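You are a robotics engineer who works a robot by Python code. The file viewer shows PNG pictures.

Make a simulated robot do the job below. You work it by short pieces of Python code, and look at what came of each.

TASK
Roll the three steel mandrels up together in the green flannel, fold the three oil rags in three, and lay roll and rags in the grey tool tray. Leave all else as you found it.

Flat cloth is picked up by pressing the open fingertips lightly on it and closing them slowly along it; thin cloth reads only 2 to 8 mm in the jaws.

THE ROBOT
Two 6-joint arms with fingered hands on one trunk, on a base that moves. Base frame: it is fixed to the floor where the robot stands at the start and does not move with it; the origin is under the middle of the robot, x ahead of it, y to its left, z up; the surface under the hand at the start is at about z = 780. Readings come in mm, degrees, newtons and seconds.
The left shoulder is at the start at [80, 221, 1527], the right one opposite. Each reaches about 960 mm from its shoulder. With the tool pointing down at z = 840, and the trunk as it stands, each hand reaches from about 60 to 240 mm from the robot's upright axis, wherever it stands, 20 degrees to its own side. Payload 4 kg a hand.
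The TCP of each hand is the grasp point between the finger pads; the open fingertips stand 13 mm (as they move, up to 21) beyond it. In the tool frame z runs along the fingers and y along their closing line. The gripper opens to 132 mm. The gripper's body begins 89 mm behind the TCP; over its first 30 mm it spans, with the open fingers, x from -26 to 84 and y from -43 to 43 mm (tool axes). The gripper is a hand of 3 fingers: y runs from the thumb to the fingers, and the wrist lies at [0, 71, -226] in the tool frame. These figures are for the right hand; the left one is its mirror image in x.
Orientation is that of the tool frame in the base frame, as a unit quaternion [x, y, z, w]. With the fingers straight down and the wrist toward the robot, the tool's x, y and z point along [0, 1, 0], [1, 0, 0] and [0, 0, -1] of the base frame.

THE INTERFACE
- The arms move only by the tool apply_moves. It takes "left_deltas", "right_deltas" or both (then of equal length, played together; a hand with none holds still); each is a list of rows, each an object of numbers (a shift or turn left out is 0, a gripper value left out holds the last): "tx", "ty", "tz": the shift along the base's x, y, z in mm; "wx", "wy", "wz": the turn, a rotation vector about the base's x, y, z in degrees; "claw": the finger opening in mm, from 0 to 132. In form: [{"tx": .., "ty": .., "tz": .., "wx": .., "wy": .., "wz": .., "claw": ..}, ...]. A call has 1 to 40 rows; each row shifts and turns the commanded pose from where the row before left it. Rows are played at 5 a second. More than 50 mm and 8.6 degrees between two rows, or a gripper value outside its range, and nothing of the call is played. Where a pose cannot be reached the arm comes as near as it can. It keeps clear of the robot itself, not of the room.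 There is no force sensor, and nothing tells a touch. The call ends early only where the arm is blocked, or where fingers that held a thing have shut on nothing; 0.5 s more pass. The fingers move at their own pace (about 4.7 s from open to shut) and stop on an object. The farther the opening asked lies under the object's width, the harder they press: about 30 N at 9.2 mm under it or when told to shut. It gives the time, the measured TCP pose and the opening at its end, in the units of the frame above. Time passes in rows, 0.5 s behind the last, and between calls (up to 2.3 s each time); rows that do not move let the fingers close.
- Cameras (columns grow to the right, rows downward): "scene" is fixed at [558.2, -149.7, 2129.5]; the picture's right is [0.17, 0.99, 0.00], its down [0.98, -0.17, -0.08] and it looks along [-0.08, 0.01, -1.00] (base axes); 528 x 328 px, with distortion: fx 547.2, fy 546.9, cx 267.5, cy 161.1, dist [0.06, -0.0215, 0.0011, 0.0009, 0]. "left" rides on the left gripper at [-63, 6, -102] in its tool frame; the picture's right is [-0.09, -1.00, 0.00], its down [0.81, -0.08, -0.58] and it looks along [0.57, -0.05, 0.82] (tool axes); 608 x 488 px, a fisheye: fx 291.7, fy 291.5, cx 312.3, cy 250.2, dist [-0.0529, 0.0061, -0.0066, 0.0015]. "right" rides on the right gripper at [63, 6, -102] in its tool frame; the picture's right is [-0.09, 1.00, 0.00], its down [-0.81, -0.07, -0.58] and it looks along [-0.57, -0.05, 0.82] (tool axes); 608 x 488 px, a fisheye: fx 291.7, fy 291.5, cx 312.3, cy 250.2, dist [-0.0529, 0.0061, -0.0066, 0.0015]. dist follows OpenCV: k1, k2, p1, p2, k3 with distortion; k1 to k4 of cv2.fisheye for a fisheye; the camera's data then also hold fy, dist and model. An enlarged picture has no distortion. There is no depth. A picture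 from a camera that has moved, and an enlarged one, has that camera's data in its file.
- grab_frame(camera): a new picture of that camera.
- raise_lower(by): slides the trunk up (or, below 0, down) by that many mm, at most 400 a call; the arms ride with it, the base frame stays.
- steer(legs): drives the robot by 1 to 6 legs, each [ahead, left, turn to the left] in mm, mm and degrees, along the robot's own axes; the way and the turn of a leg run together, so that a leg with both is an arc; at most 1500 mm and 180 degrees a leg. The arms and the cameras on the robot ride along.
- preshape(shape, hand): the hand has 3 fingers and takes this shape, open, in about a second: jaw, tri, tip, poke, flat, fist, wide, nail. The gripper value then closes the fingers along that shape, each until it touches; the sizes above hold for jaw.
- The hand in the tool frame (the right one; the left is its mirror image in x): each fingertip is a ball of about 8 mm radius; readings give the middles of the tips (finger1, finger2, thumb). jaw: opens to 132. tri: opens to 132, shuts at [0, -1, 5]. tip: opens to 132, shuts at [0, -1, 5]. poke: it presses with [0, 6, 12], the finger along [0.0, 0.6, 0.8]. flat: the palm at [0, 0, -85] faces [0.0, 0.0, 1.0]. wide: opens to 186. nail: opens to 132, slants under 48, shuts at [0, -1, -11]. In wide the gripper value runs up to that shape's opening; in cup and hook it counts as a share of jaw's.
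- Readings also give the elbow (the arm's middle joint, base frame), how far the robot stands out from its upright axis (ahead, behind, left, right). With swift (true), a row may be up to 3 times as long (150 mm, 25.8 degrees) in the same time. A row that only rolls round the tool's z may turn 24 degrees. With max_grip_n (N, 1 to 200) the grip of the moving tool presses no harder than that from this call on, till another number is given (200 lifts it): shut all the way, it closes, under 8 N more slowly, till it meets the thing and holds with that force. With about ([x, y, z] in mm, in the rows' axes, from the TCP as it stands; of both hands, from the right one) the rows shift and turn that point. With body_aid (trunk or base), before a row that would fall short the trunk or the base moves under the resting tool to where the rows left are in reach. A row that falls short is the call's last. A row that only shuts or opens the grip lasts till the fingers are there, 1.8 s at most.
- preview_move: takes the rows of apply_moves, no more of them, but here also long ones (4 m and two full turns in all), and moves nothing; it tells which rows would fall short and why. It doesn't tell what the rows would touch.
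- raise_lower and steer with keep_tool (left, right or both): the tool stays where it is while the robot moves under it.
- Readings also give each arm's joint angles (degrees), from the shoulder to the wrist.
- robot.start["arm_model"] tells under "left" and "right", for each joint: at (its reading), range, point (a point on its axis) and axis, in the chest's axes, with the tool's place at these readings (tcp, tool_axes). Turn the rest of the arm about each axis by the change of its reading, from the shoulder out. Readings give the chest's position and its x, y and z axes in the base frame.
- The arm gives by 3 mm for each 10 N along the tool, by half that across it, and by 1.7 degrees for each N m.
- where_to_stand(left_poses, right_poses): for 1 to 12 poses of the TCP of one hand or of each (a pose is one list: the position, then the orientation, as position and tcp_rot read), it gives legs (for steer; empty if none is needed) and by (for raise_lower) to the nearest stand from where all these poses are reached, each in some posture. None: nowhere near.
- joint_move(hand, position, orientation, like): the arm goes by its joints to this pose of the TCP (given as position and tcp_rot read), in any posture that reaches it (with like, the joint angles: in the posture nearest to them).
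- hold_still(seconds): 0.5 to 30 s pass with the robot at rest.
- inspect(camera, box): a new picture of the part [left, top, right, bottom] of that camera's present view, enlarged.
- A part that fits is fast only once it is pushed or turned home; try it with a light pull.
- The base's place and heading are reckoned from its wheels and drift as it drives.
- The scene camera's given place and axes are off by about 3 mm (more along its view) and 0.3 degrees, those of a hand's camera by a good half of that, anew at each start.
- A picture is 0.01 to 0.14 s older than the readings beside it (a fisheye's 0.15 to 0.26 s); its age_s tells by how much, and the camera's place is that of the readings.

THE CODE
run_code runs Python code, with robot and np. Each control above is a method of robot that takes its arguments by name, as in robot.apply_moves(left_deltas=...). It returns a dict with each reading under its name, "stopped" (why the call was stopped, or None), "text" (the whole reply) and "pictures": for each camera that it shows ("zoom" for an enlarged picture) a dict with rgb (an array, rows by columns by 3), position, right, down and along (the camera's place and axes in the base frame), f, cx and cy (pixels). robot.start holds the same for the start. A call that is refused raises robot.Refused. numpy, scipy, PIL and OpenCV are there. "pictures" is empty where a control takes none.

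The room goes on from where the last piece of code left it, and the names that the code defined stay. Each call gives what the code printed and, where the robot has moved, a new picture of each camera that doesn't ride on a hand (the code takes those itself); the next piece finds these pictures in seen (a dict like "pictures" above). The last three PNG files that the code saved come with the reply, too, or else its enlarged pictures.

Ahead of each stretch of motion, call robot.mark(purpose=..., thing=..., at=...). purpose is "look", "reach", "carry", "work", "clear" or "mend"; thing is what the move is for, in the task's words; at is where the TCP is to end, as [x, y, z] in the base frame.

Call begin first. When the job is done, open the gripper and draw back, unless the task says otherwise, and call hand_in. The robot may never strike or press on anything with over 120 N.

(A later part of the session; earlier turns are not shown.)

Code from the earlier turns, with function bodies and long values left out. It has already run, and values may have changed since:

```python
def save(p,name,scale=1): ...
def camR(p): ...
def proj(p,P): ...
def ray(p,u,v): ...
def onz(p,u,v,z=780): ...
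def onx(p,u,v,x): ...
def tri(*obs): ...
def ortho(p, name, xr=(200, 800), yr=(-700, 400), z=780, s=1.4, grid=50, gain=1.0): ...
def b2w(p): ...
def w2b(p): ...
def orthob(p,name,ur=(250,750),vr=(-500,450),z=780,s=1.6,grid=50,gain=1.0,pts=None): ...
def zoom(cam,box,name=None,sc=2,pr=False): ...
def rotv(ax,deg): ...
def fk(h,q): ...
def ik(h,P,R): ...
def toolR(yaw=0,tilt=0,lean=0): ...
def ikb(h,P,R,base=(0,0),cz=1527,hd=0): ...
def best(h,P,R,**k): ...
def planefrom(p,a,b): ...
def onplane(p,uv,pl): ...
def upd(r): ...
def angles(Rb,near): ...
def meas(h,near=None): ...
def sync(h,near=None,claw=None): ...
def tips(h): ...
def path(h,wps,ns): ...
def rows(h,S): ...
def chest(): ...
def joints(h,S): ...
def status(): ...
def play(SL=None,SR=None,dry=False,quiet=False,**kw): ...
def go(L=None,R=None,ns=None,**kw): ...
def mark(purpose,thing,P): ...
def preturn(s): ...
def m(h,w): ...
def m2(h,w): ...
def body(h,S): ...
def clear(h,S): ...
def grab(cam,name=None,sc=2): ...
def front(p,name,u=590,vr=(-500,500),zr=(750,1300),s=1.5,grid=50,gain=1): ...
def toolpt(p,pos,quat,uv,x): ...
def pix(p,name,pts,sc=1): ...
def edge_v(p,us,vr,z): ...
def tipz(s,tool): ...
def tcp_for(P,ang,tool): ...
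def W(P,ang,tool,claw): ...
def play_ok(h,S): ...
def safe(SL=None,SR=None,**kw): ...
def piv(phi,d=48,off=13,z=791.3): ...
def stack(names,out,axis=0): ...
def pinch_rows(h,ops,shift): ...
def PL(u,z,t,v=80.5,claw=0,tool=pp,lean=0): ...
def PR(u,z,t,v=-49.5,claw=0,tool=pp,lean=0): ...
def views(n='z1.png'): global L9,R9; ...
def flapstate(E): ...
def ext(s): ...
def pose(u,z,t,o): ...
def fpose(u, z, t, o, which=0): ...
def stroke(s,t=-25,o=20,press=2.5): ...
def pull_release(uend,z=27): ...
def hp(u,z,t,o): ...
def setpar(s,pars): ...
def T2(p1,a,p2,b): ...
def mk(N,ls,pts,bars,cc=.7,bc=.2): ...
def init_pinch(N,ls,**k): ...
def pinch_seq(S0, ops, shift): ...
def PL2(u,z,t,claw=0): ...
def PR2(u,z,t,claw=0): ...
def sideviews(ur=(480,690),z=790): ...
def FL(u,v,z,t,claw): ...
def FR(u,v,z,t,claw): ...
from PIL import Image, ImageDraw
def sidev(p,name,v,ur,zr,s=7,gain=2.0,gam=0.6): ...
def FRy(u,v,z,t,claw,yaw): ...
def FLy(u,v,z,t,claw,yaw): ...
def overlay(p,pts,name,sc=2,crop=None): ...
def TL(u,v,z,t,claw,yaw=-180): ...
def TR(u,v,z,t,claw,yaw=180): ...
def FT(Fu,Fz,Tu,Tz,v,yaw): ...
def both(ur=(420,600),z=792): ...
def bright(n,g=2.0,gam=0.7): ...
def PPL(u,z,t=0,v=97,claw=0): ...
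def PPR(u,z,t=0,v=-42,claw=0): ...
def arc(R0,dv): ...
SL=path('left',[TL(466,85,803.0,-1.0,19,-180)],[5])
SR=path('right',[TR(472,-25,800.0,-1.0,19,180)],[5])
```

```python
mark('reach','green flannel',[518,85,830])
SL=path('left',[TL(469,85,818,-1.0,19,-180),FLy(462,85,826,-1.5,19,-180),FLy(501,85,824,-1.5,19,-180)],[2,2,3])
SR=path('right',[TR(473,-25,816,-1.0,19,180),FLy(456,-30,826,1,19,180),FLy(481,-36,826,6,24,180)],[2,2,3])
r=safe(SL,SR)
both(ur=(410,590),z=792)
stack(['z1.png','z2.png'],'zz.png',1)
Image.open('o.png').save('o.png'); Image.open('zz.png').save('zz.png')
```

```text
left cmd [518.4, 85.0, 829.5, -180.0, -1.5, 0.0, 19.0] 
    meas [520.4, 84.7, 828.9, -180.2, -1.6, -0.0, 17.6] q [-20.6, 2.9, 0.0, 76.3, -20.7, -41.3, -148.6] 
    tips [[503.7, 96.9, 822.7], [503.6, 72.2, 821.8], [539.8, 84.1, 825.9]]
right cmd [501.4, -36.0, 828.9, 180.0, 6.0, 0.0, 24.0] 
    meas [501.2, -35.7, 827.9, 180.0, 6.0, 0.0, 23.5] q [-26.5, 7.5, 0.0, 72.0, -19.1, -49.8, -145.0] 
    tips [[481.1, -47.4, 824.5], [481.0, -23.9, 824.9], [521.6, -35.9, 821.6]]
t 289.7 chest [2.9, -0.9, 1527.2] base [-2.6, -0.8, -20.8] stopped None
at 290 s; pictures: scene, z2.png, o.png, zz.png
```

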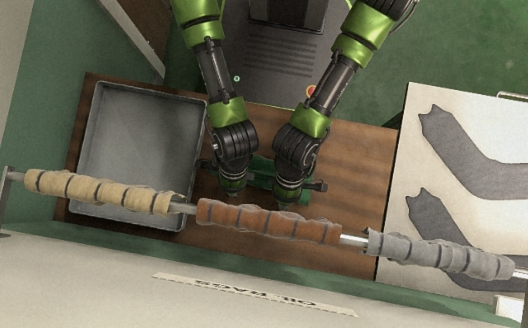

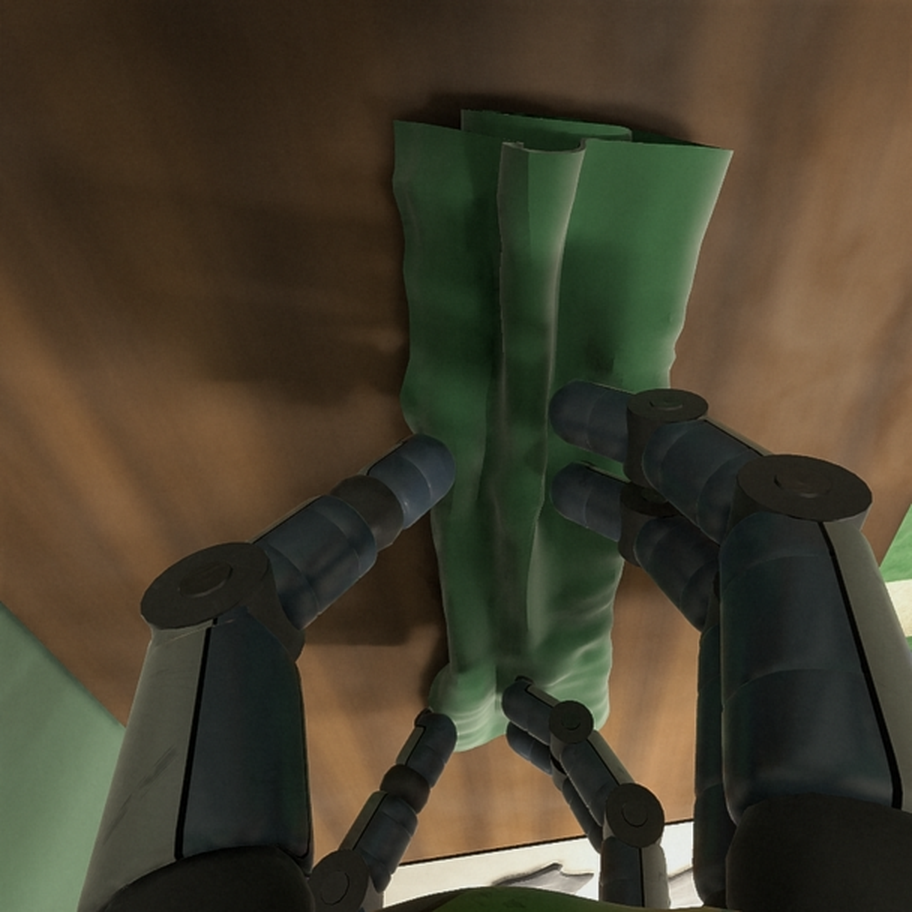

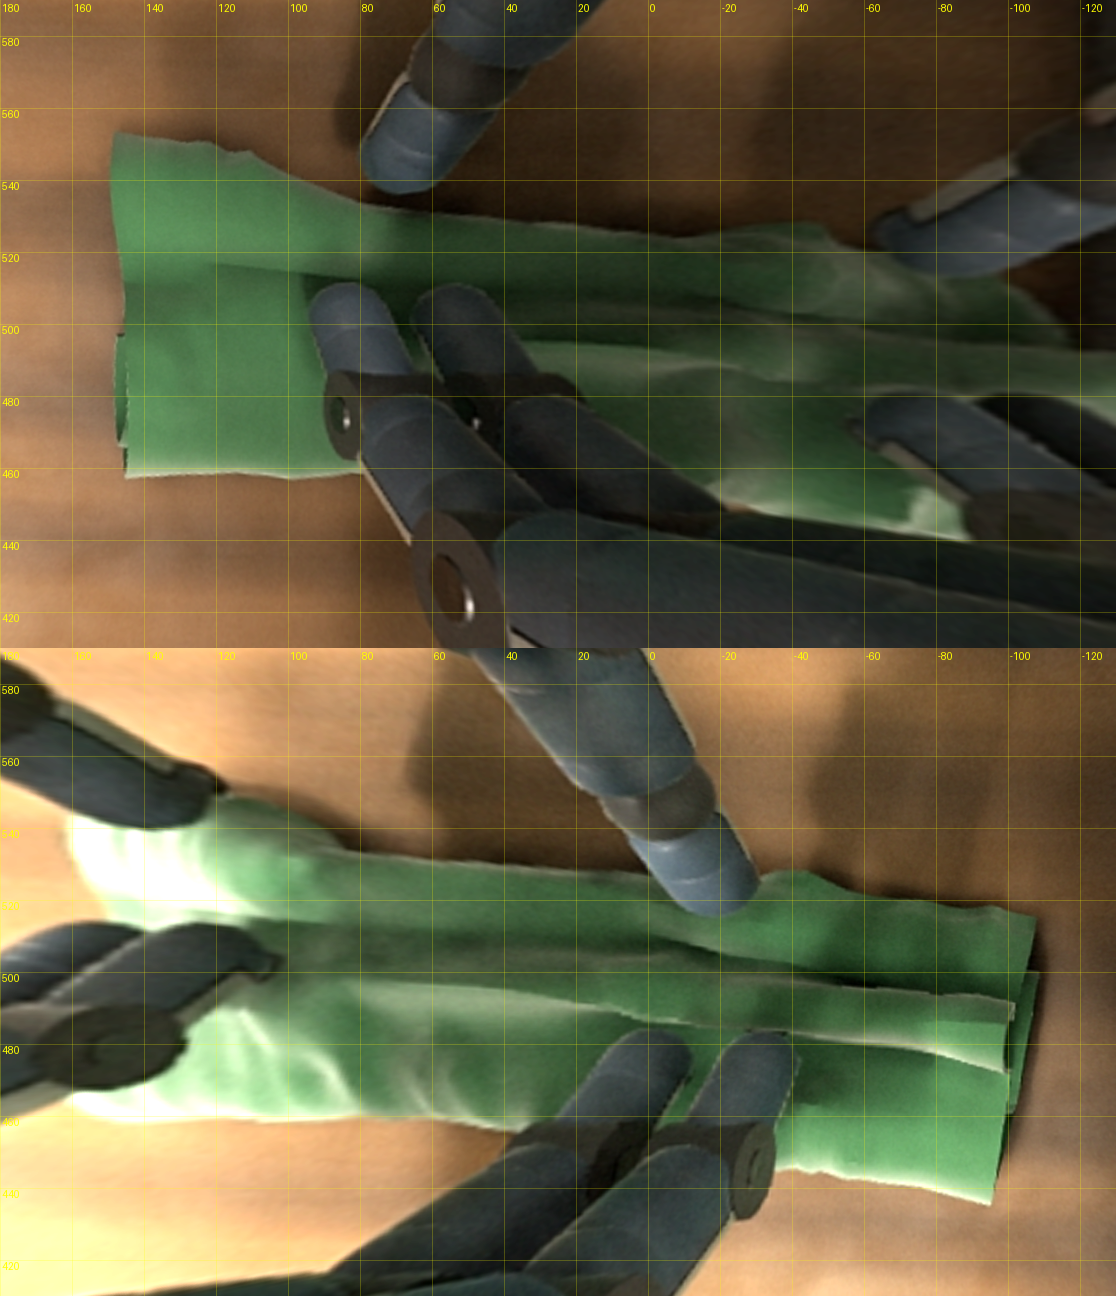

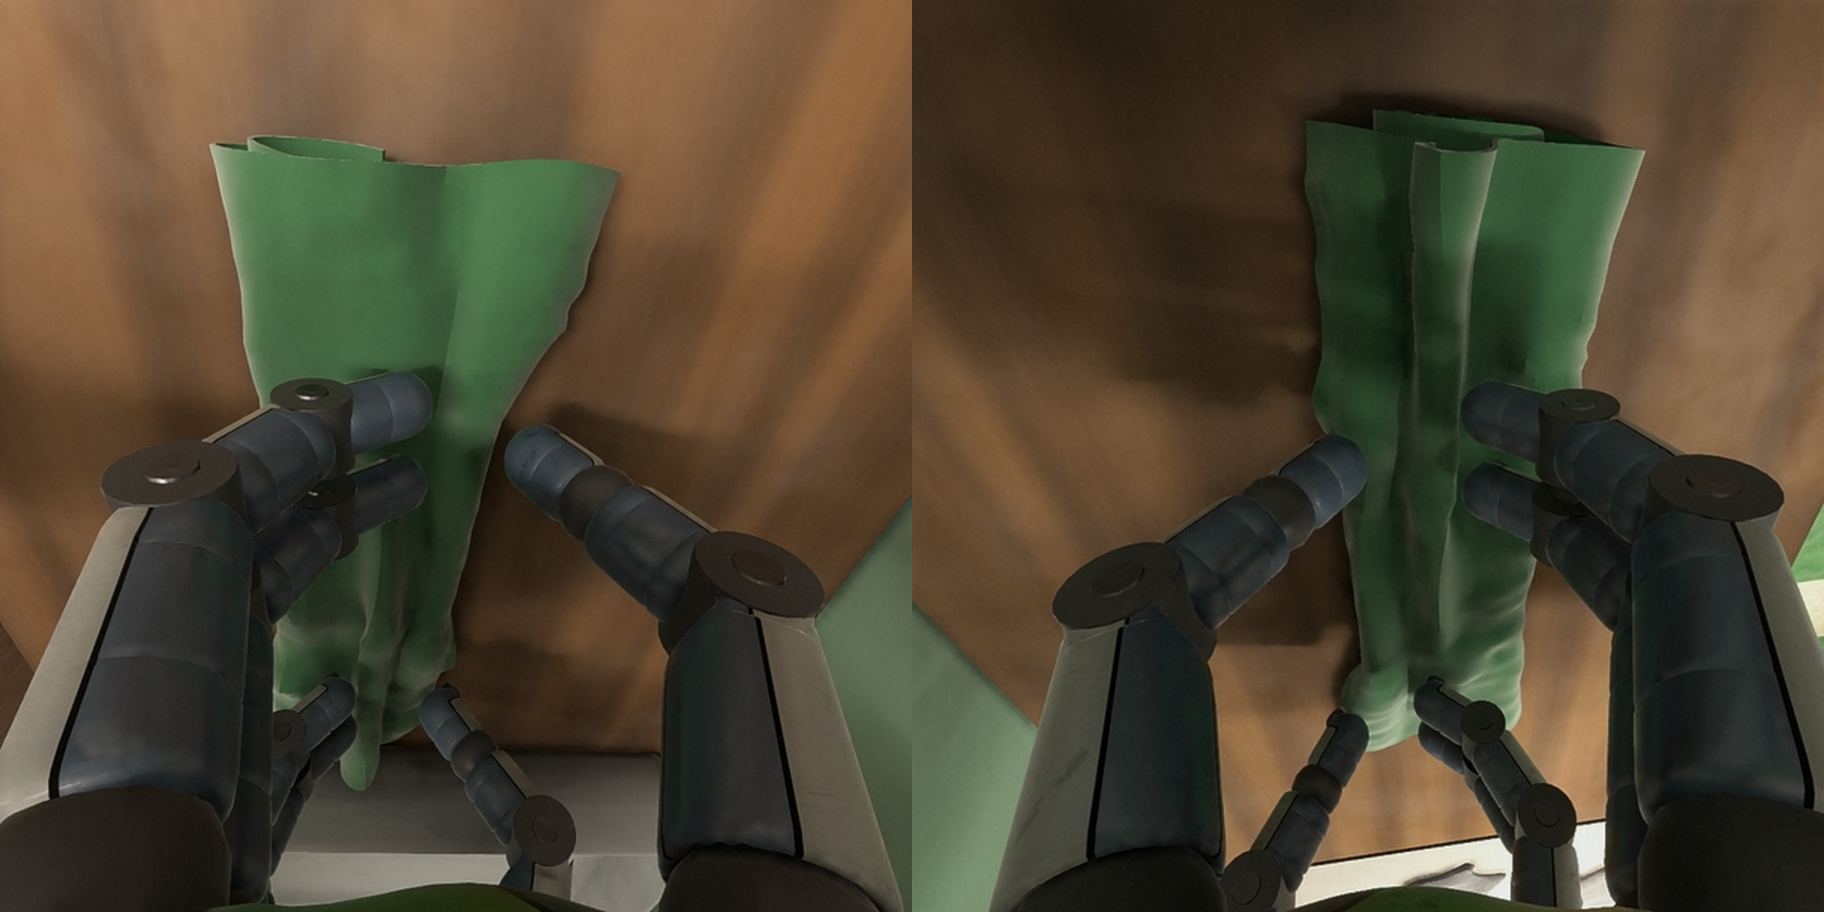

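```python
mark('work','green flannel',[508,-36,799])
w=[FT(471,811,518,800,-36,180),FT(470,801.5,518,789.3,-36,180)]
SR=path('right',w,[2,2])
SR=np.vstack([SR,[FT(470,801.5,Tu,789.2,-36,180) for Tu in [523,528,533,538,543,548,548]]])
print(np.round(SR[[1,3,-1]],1))
SL=path('left',[FLy(501,85,810,-1.5,19,-180),FLy(501,85,804,-1.5,19,-180)],[4,3]); SL=np.vstack([SL]+[SL[-1:]]*(len(SR)-len(SL)))
clear('right',SR)
r=safe(SL,SR)
both(ur=(410,590),z=790)
stack(['z1.png','z2.png'],'zz.png',1)
Image.open('o.png').save('o.png'); Image.open('zz.png').save('zz.png')
```

```text
[[495.4 -36.  809.9 180.   14.4   0.   31.8]
 [495.  -36.  799.8 180.   15.4   0.   33. ]
 [509.5 -36.  799.8 180.    9.7   0.   62.5]]
right elbow min [ 173. -176. 1165.] max [ 200. -167. 1174.] | wrist min [ 468.  -37. 1034.] max [ 487.  -37. 1055.]
left cmd [518.4, 85.0, 809.5, -180.0, -1.5, 0.0, 19.0] 
    meas [520.9, 84.3, 809.3, -180.1, -1.5, 0.1, 19.4] q [-20.6, 4.2, 0.0, 71.4, -22.3, -38.0, -146.5] 
    tips [[503.0, 95.8, 804.3], [503.4, 72.1, 803.7], [540.3, 83.7, 806.3]]
right cmd [509.5, -36.0, 799.8, 180.0, 9.7, 0.0, 62.5] 
    meas [510.1, -36.4, 798.2, 179.9, 9.8, 0.0, 45.1] q [-25.0, 13.1, 0.0, 59.7, -17.2, -46.3, -146.0] 
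    tips [[483.7, -48.8, 798.2], [478.1, -24.4, 799.2], [535.6, -36.3, 791.8]]
t 292.5 chest [3.0, -0.9, 1527.1] base [-2.6, -0.8, -20.8] stopped None
at 293 s; pictures: scene, z2.png, o.png, zz.png
```

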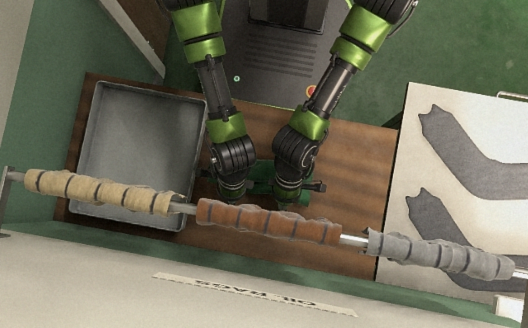

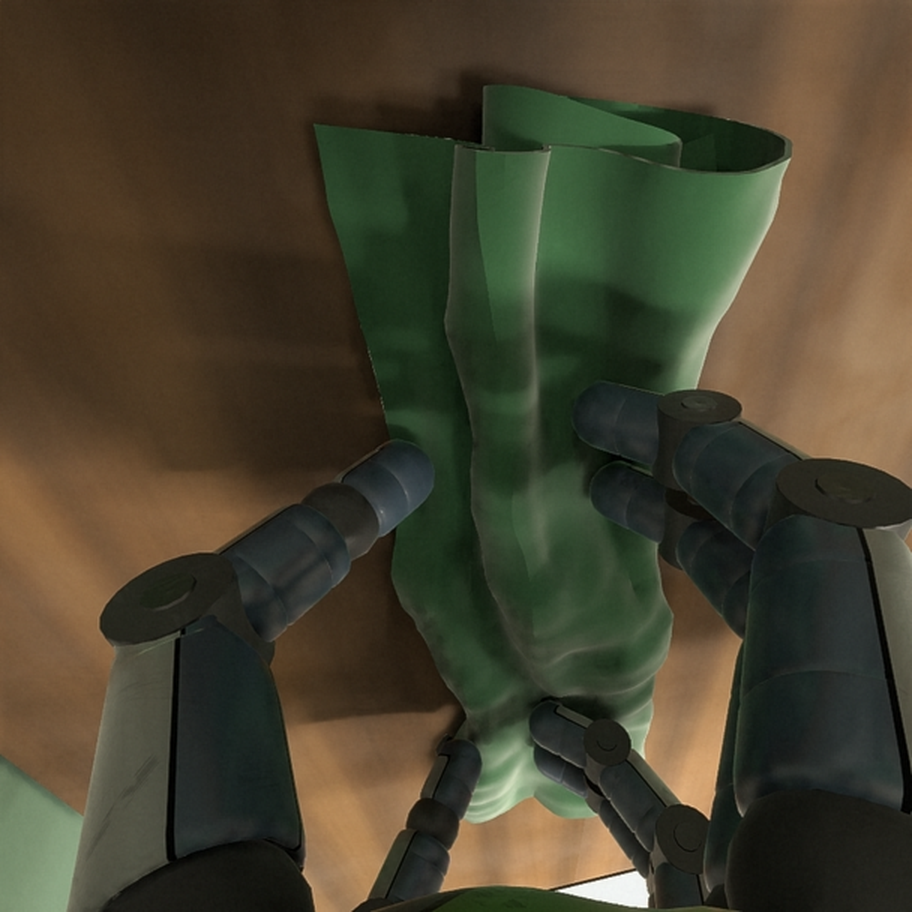

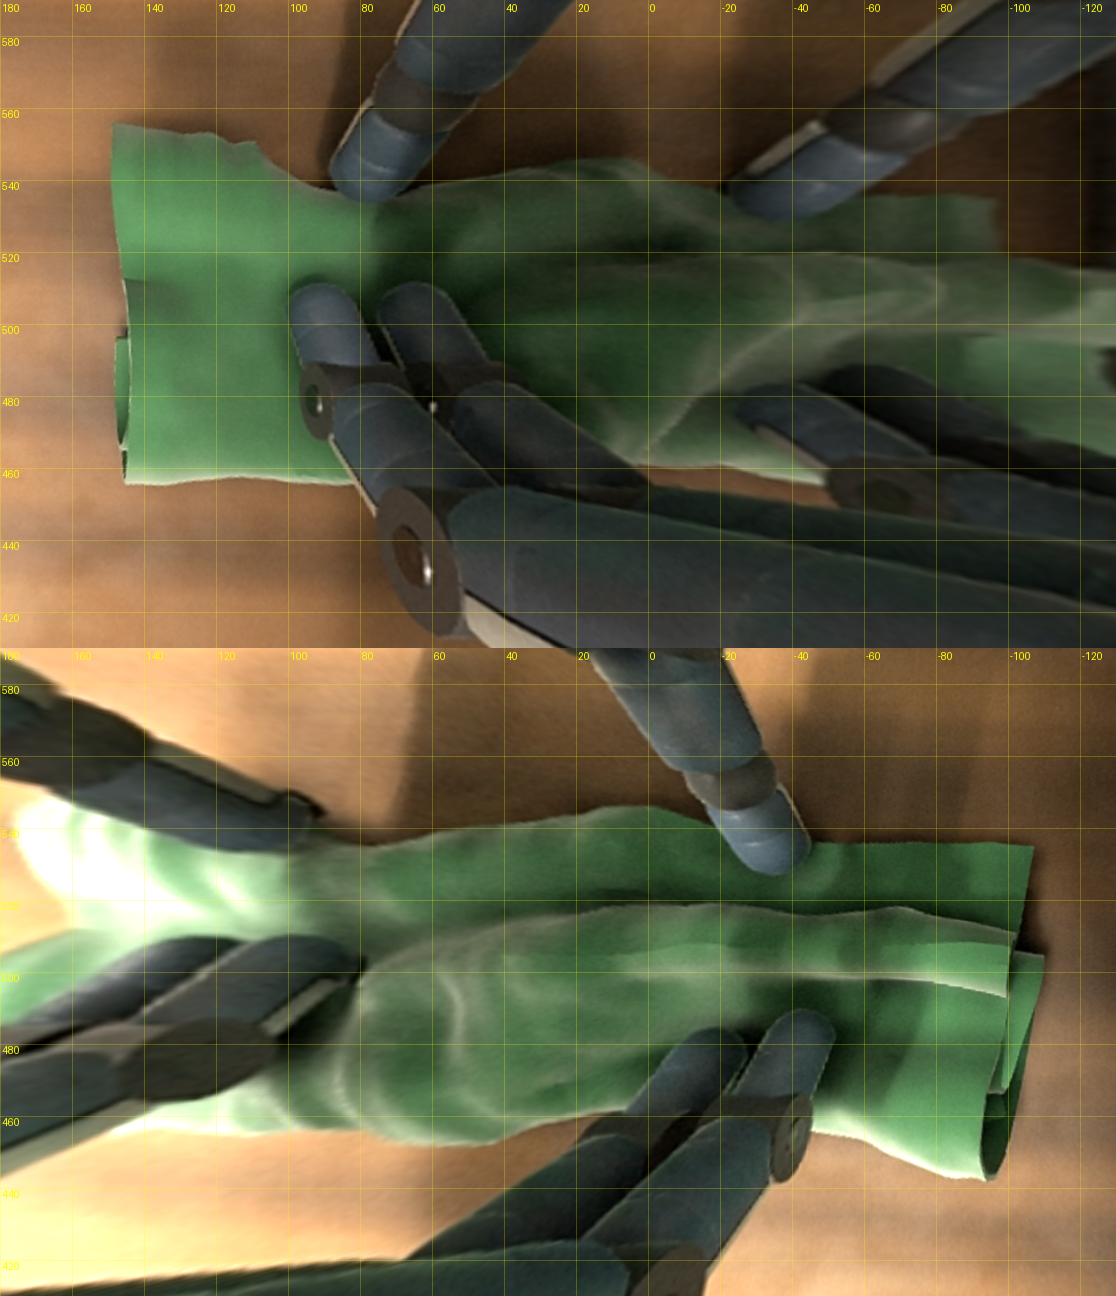

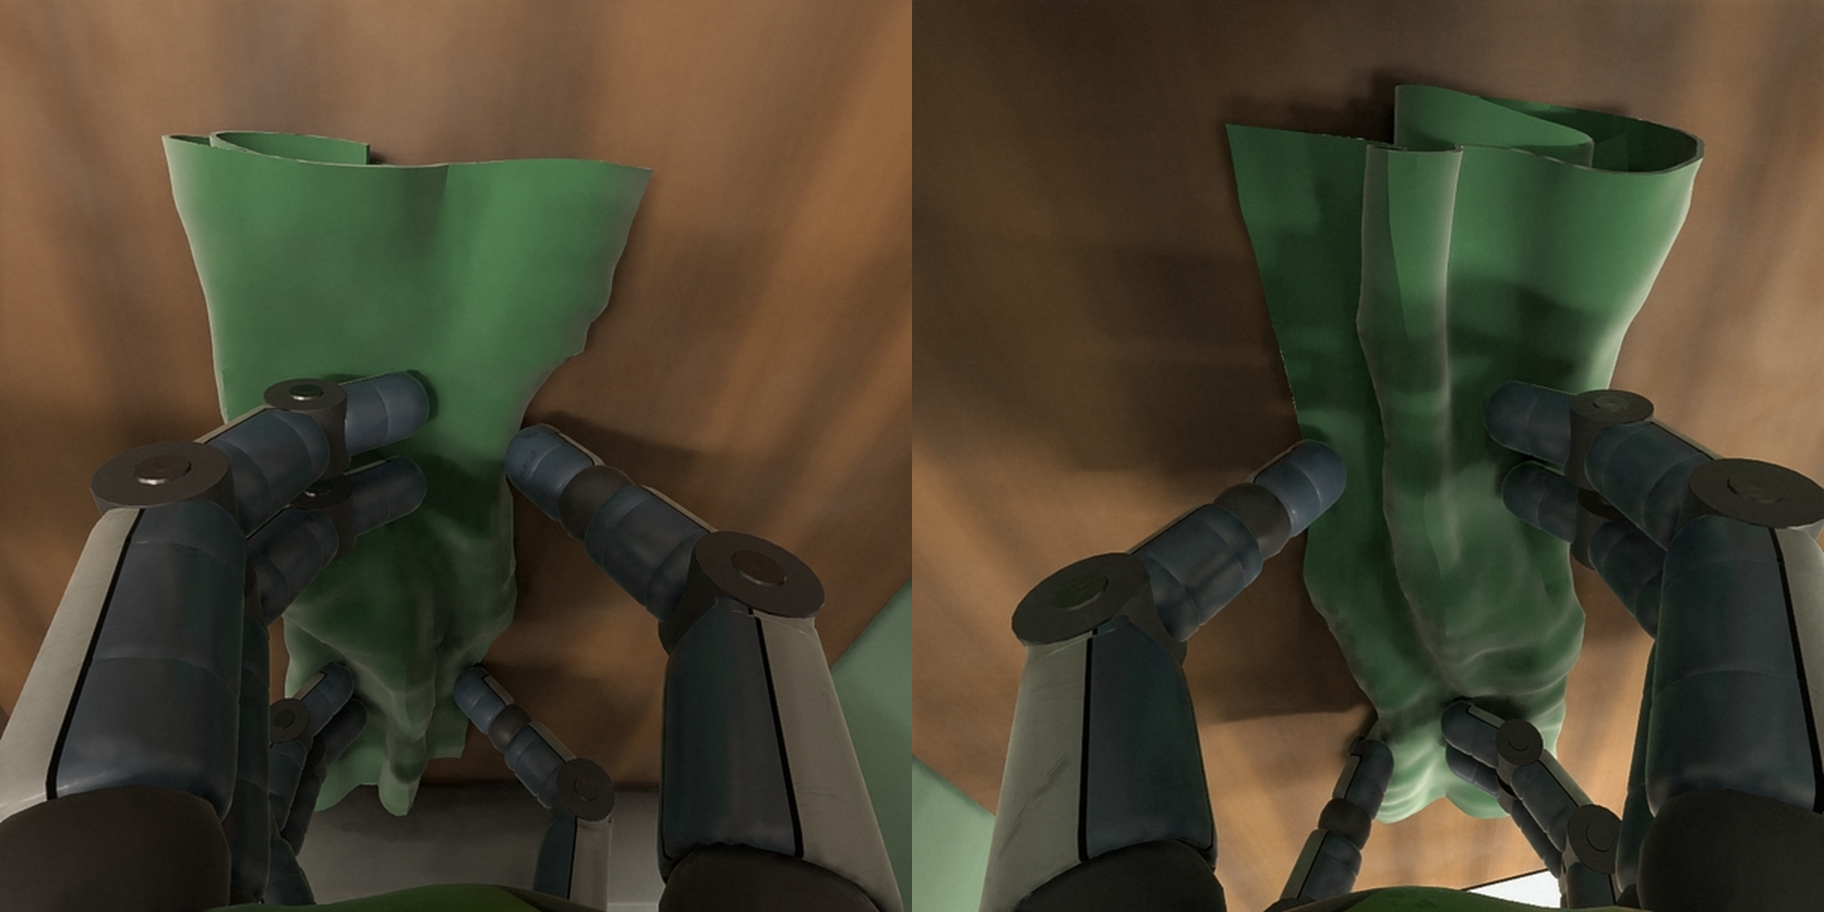

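```python
mark('reach','green flannel',[513,-25,820])
SR=np.array([[510,-36,806,180,9,0,45],[511,-34,816,180,6,0,40],[512,-29,821,180,2,0,35],[512.5,-25,821,180,-1.5,0,30]])
r=safe(None,SR)
pl,pr=sideviews(ur=(410,590),z=792)
```

```text
left cmd [518.4, 85.0, 809.5, -180.0, -1.5, 0.0, 19.0] 
    meas [520.3, 84.2, 809.5, -180.1, -1.5, 0.1, 18.1] q [-20.6, 4.1, 0.0, 71.4, -22.2, -38.0, -146.5] 
    tips [[502.4, 95.8, 804.5], [502.7, 72.2, 804.3], [539.7, 83.7, 806.5]]
right cmd [512.5, -25.0, 821.0, 180.0, -1.5, 0.0, 30.0] 
    meas [512.6, -24.9, 820.0, 179.9, -1.4, -0.0, 29.4] q [-29.0, 6.6, 0.0, 70.2, -28.3, -42.8, -135.9] 
    tips [[491.8, -37.3, 813.2], [490.9, -12.9, 815.0], [535.4, -25.2, 817.3]]
t 294.2 chest [2.4, -0.7, 1527.2] base [-2.6, -0.8, -20.8] stopped None
at 294 s; pictures: scene, ol.png, or.png, o.png
```

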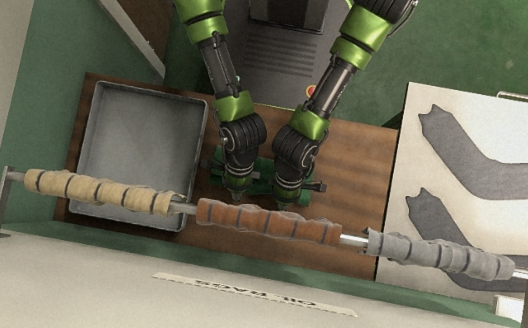

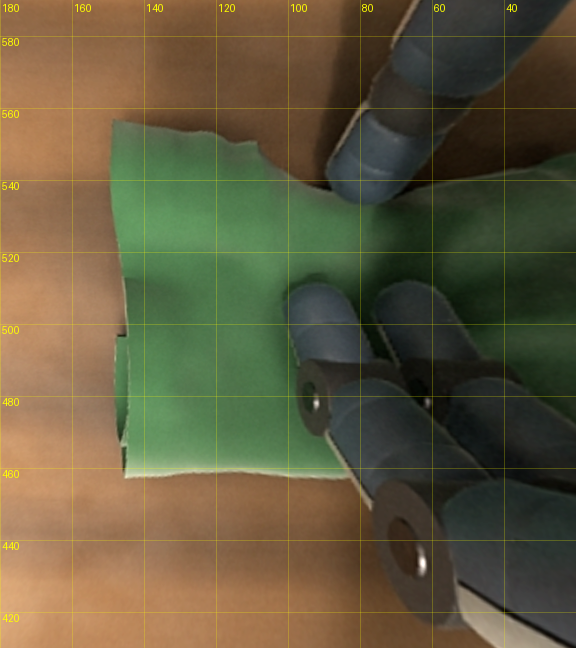

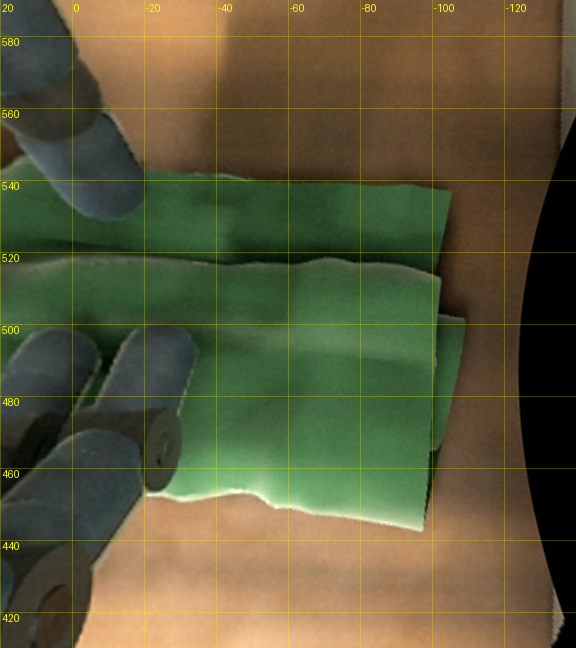

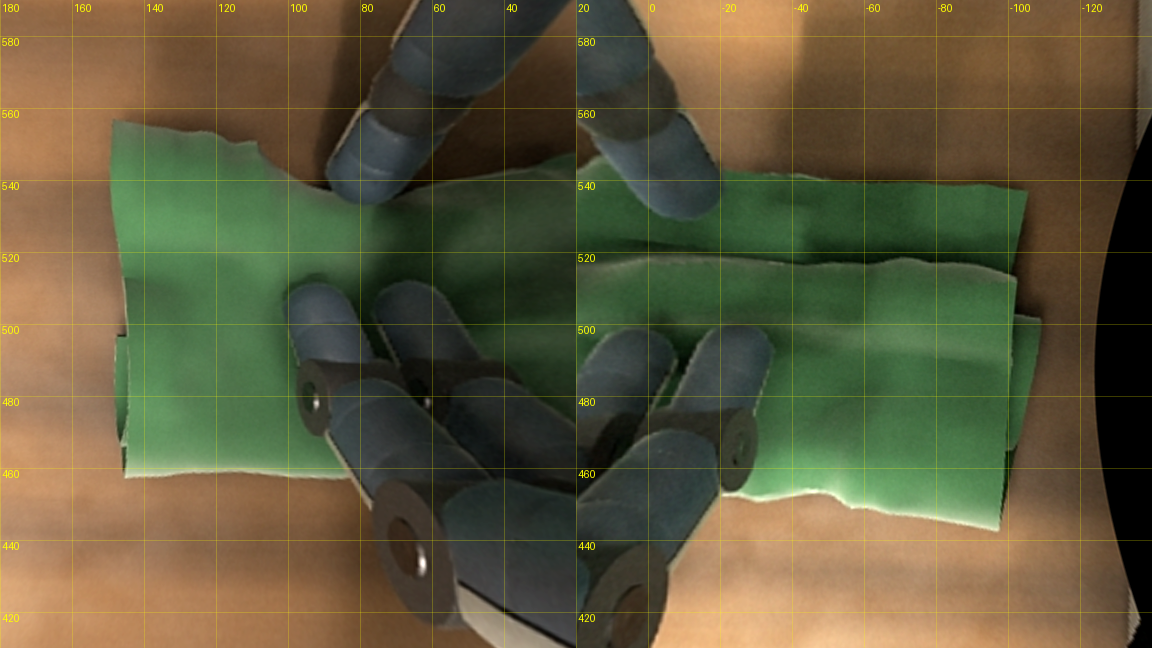

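```python
mark('work','green flannel',[458,85,808])
SR=path('right',[FLy(493,-25,810,-1.5,24,180),FLy(494,-25,803,-1.5,19,180),FLy(494,-25,799.8,-1.5,19,180),FLy(436,-25,799.8,-1.5,19,180)],[1,1,2,9])
SR[:2,6]=[24,19]
SL=path('left',[FLy(501,85,802.8,-1.5,19,-180),FLy(501,85,802.6,-1.5,19,-180),FLy(441,85,802.6,-1.5,19,-180)],[2,2,9])
r=safe(SL,SR)
both(ur=(380,560),z=792)
stack(['z1.png','z2.png'],'zz.png',1)
Image.open('o.png').save('o.png'); Image.open('zz.png').save('zz.png')
```

```text
left cmd [458.4, 85.0, 808.1, -180.0, -1.5, 0.0, 19.0] 
    meas [462.1, 84.1, 809.7, -180.2, -1.7, 0.0, 18.1] q [-24.2, -4.5, 0.0, 81.0, -25.0, -40.1, -142.0] 
    tips [[446.0, 96.3, 804.8], [444.4, 72.6, 804.0], [481.4, 83.6, 806.8]]
right cmd [453.4, -25.0, 805.3, 180.0, -1.5, 0.0, 19.0] 
    meas [455.4, -24.0, 807.0, 179.8, -1.5, -0.2, 18.6] q [-33.5, -0.5, 0.0, 76.4, -31.8, -43.9, -129.4] 
    tips [[439.3, -35.6, 800.5], [439.4, -11.4, 801.3], [473.7, -23.7, 803.1]]
t 297.3 chest [2.1, -0.7, 1527.3] base [-2.6, -0.8, -20.8] stopped None
at 297 s; pictures: scene, z2.png, o.png, zz.png
```

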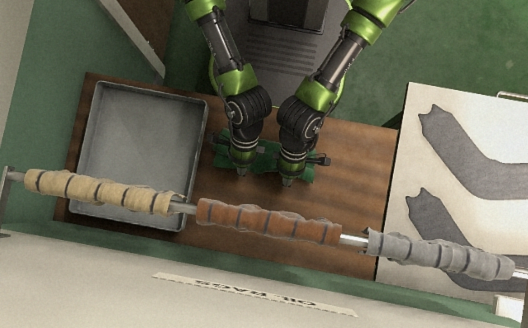

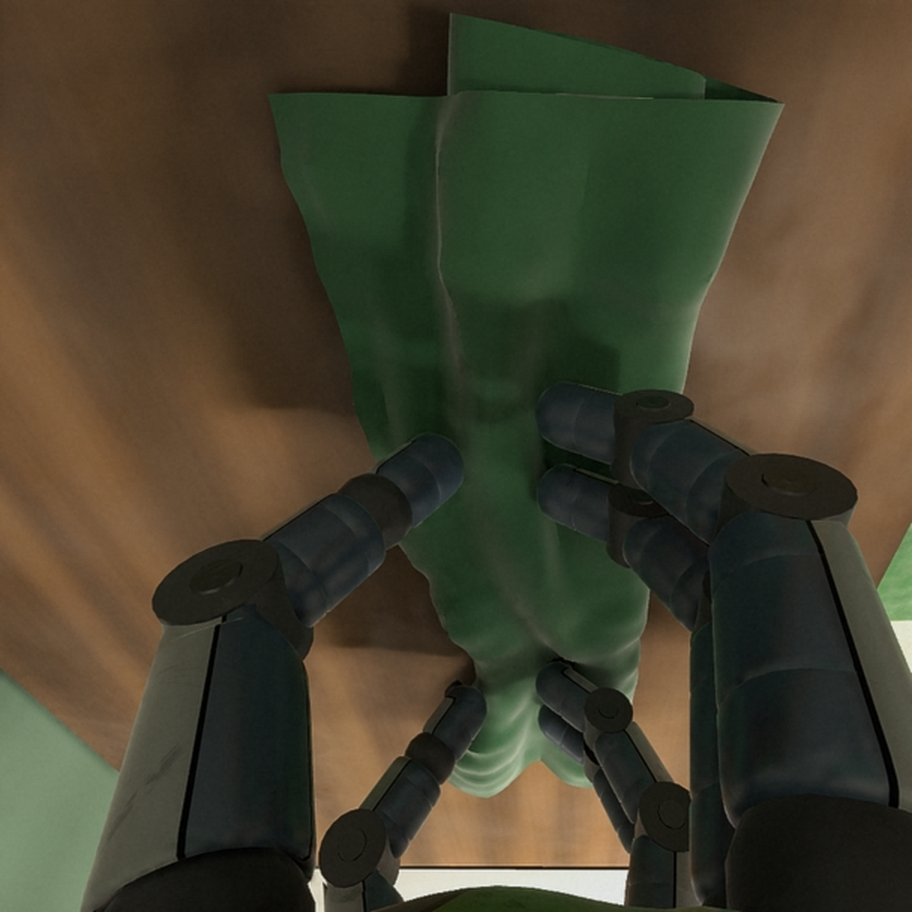

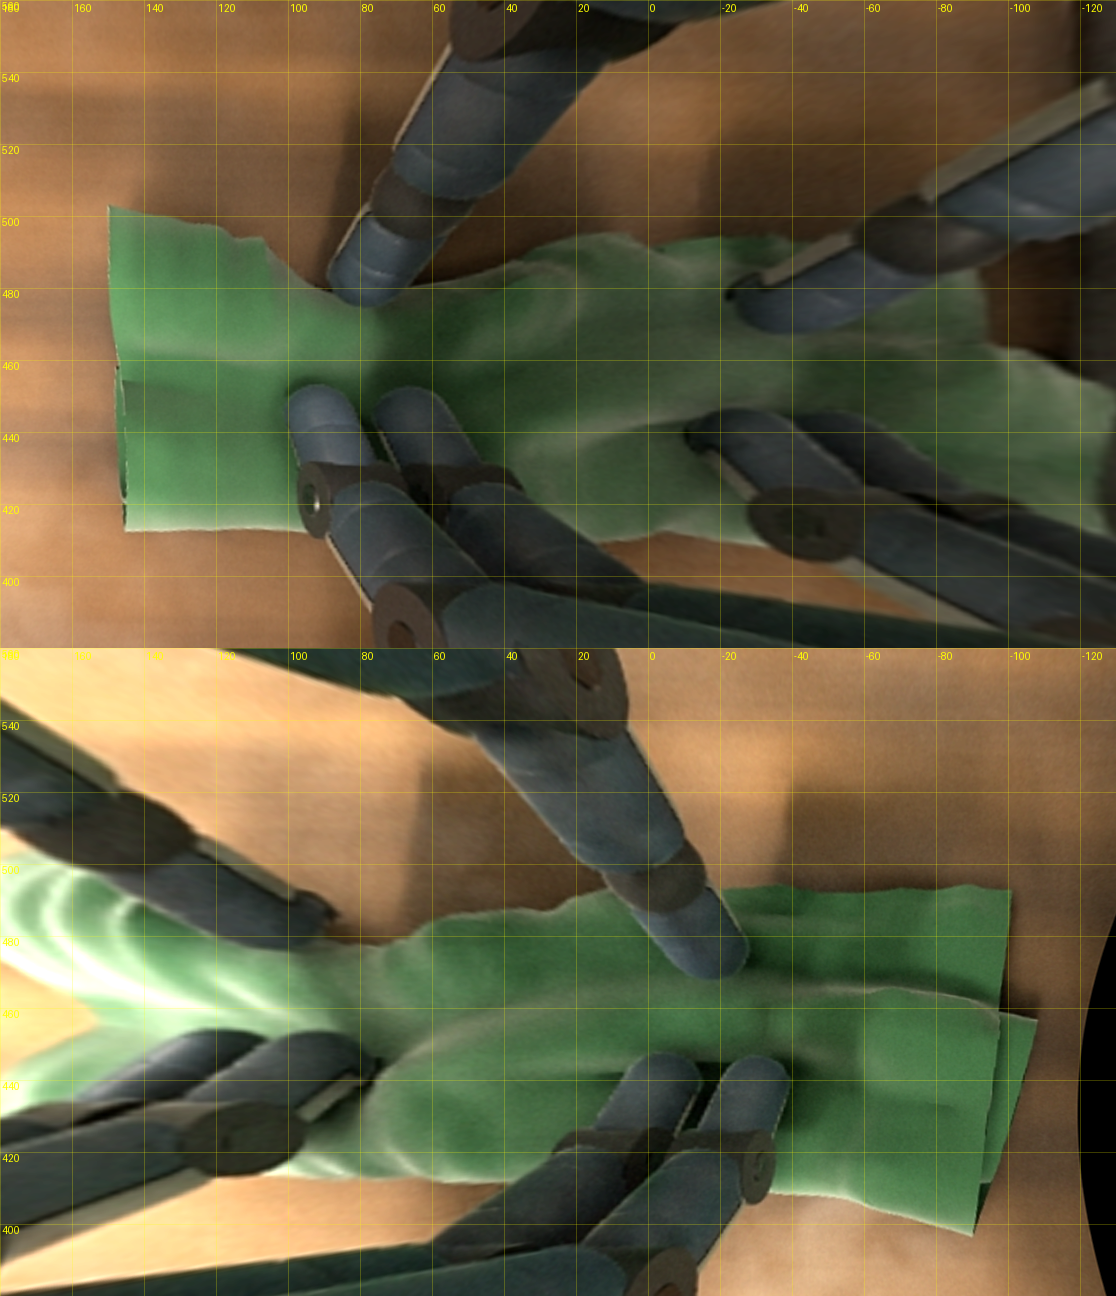

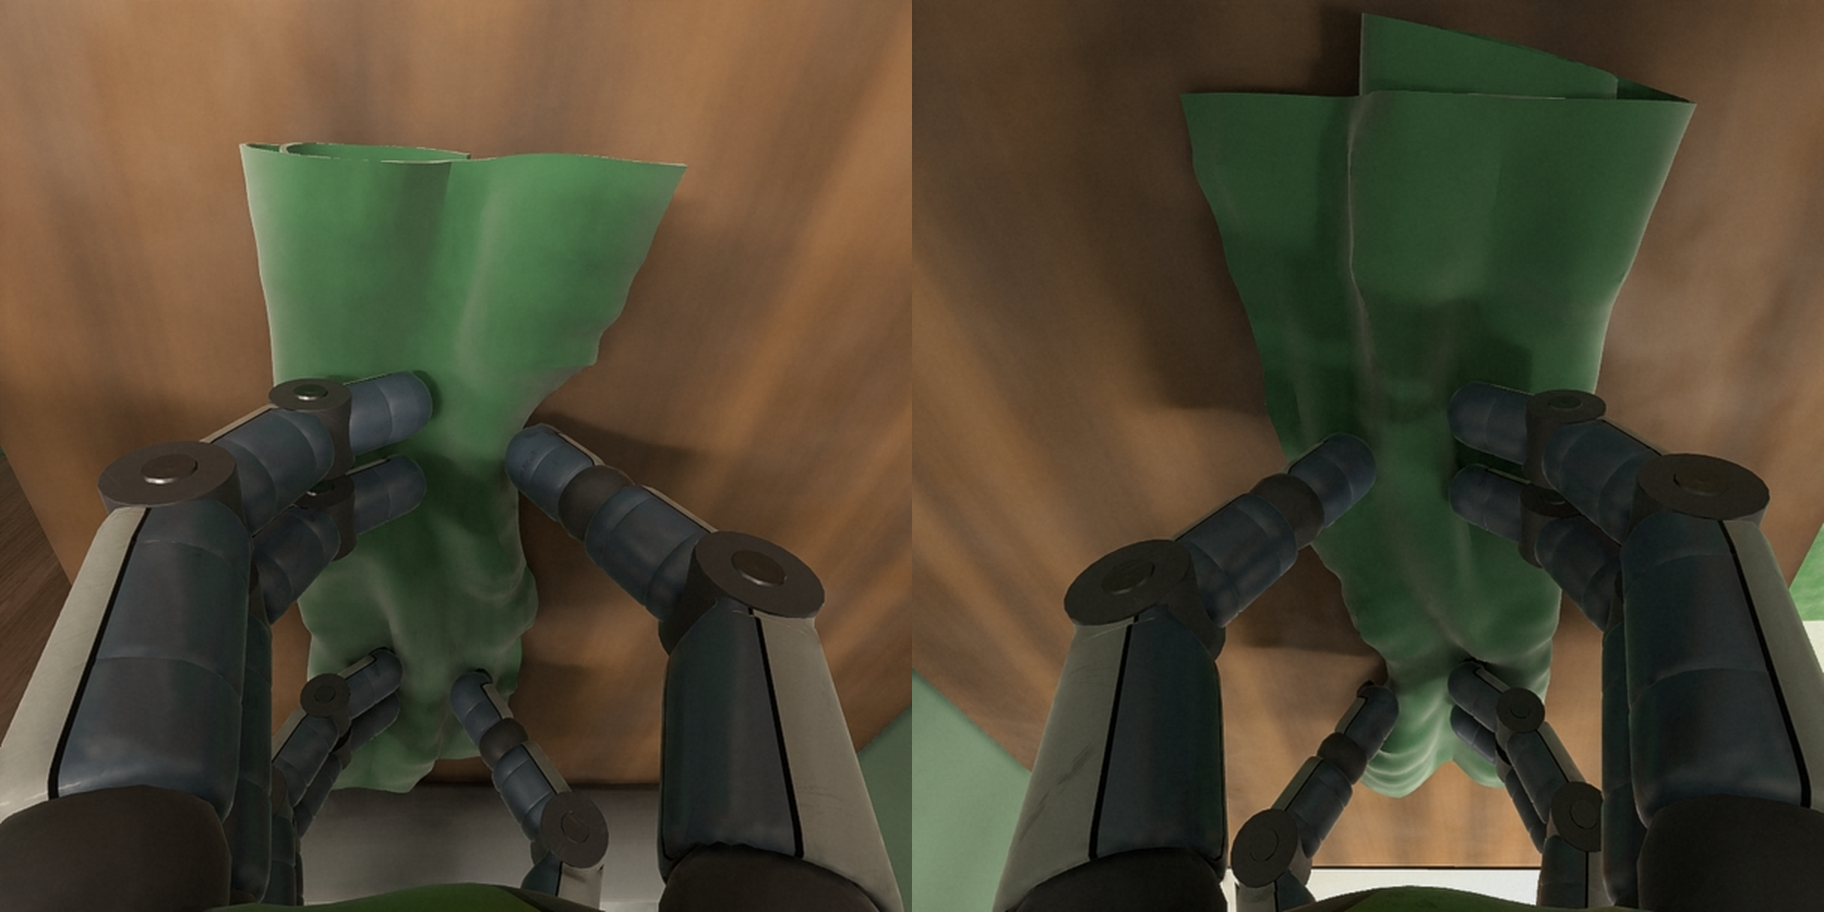

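```python
Za=zoom('left',[215,95,345,160],'z1.png',2); Zb=zoom('right',[280,55,440,135],'z2.png',2)
bright('z1.png',1.3); bright('z2.png',2.2)
stack(['z1.png','z2.png'],'zz.png',0)
Zs=zoom('scene',[195,120,335,200]); orthob(Zs,'s.png',ur=(380,540),vr=(-140,180),z=792,s=3.6,grid=20,gain=1.6)
Image.open('zz.png').save('zz.png')
```

```text
at 297 s; pictures: z1.png, z2.png, s.png
```

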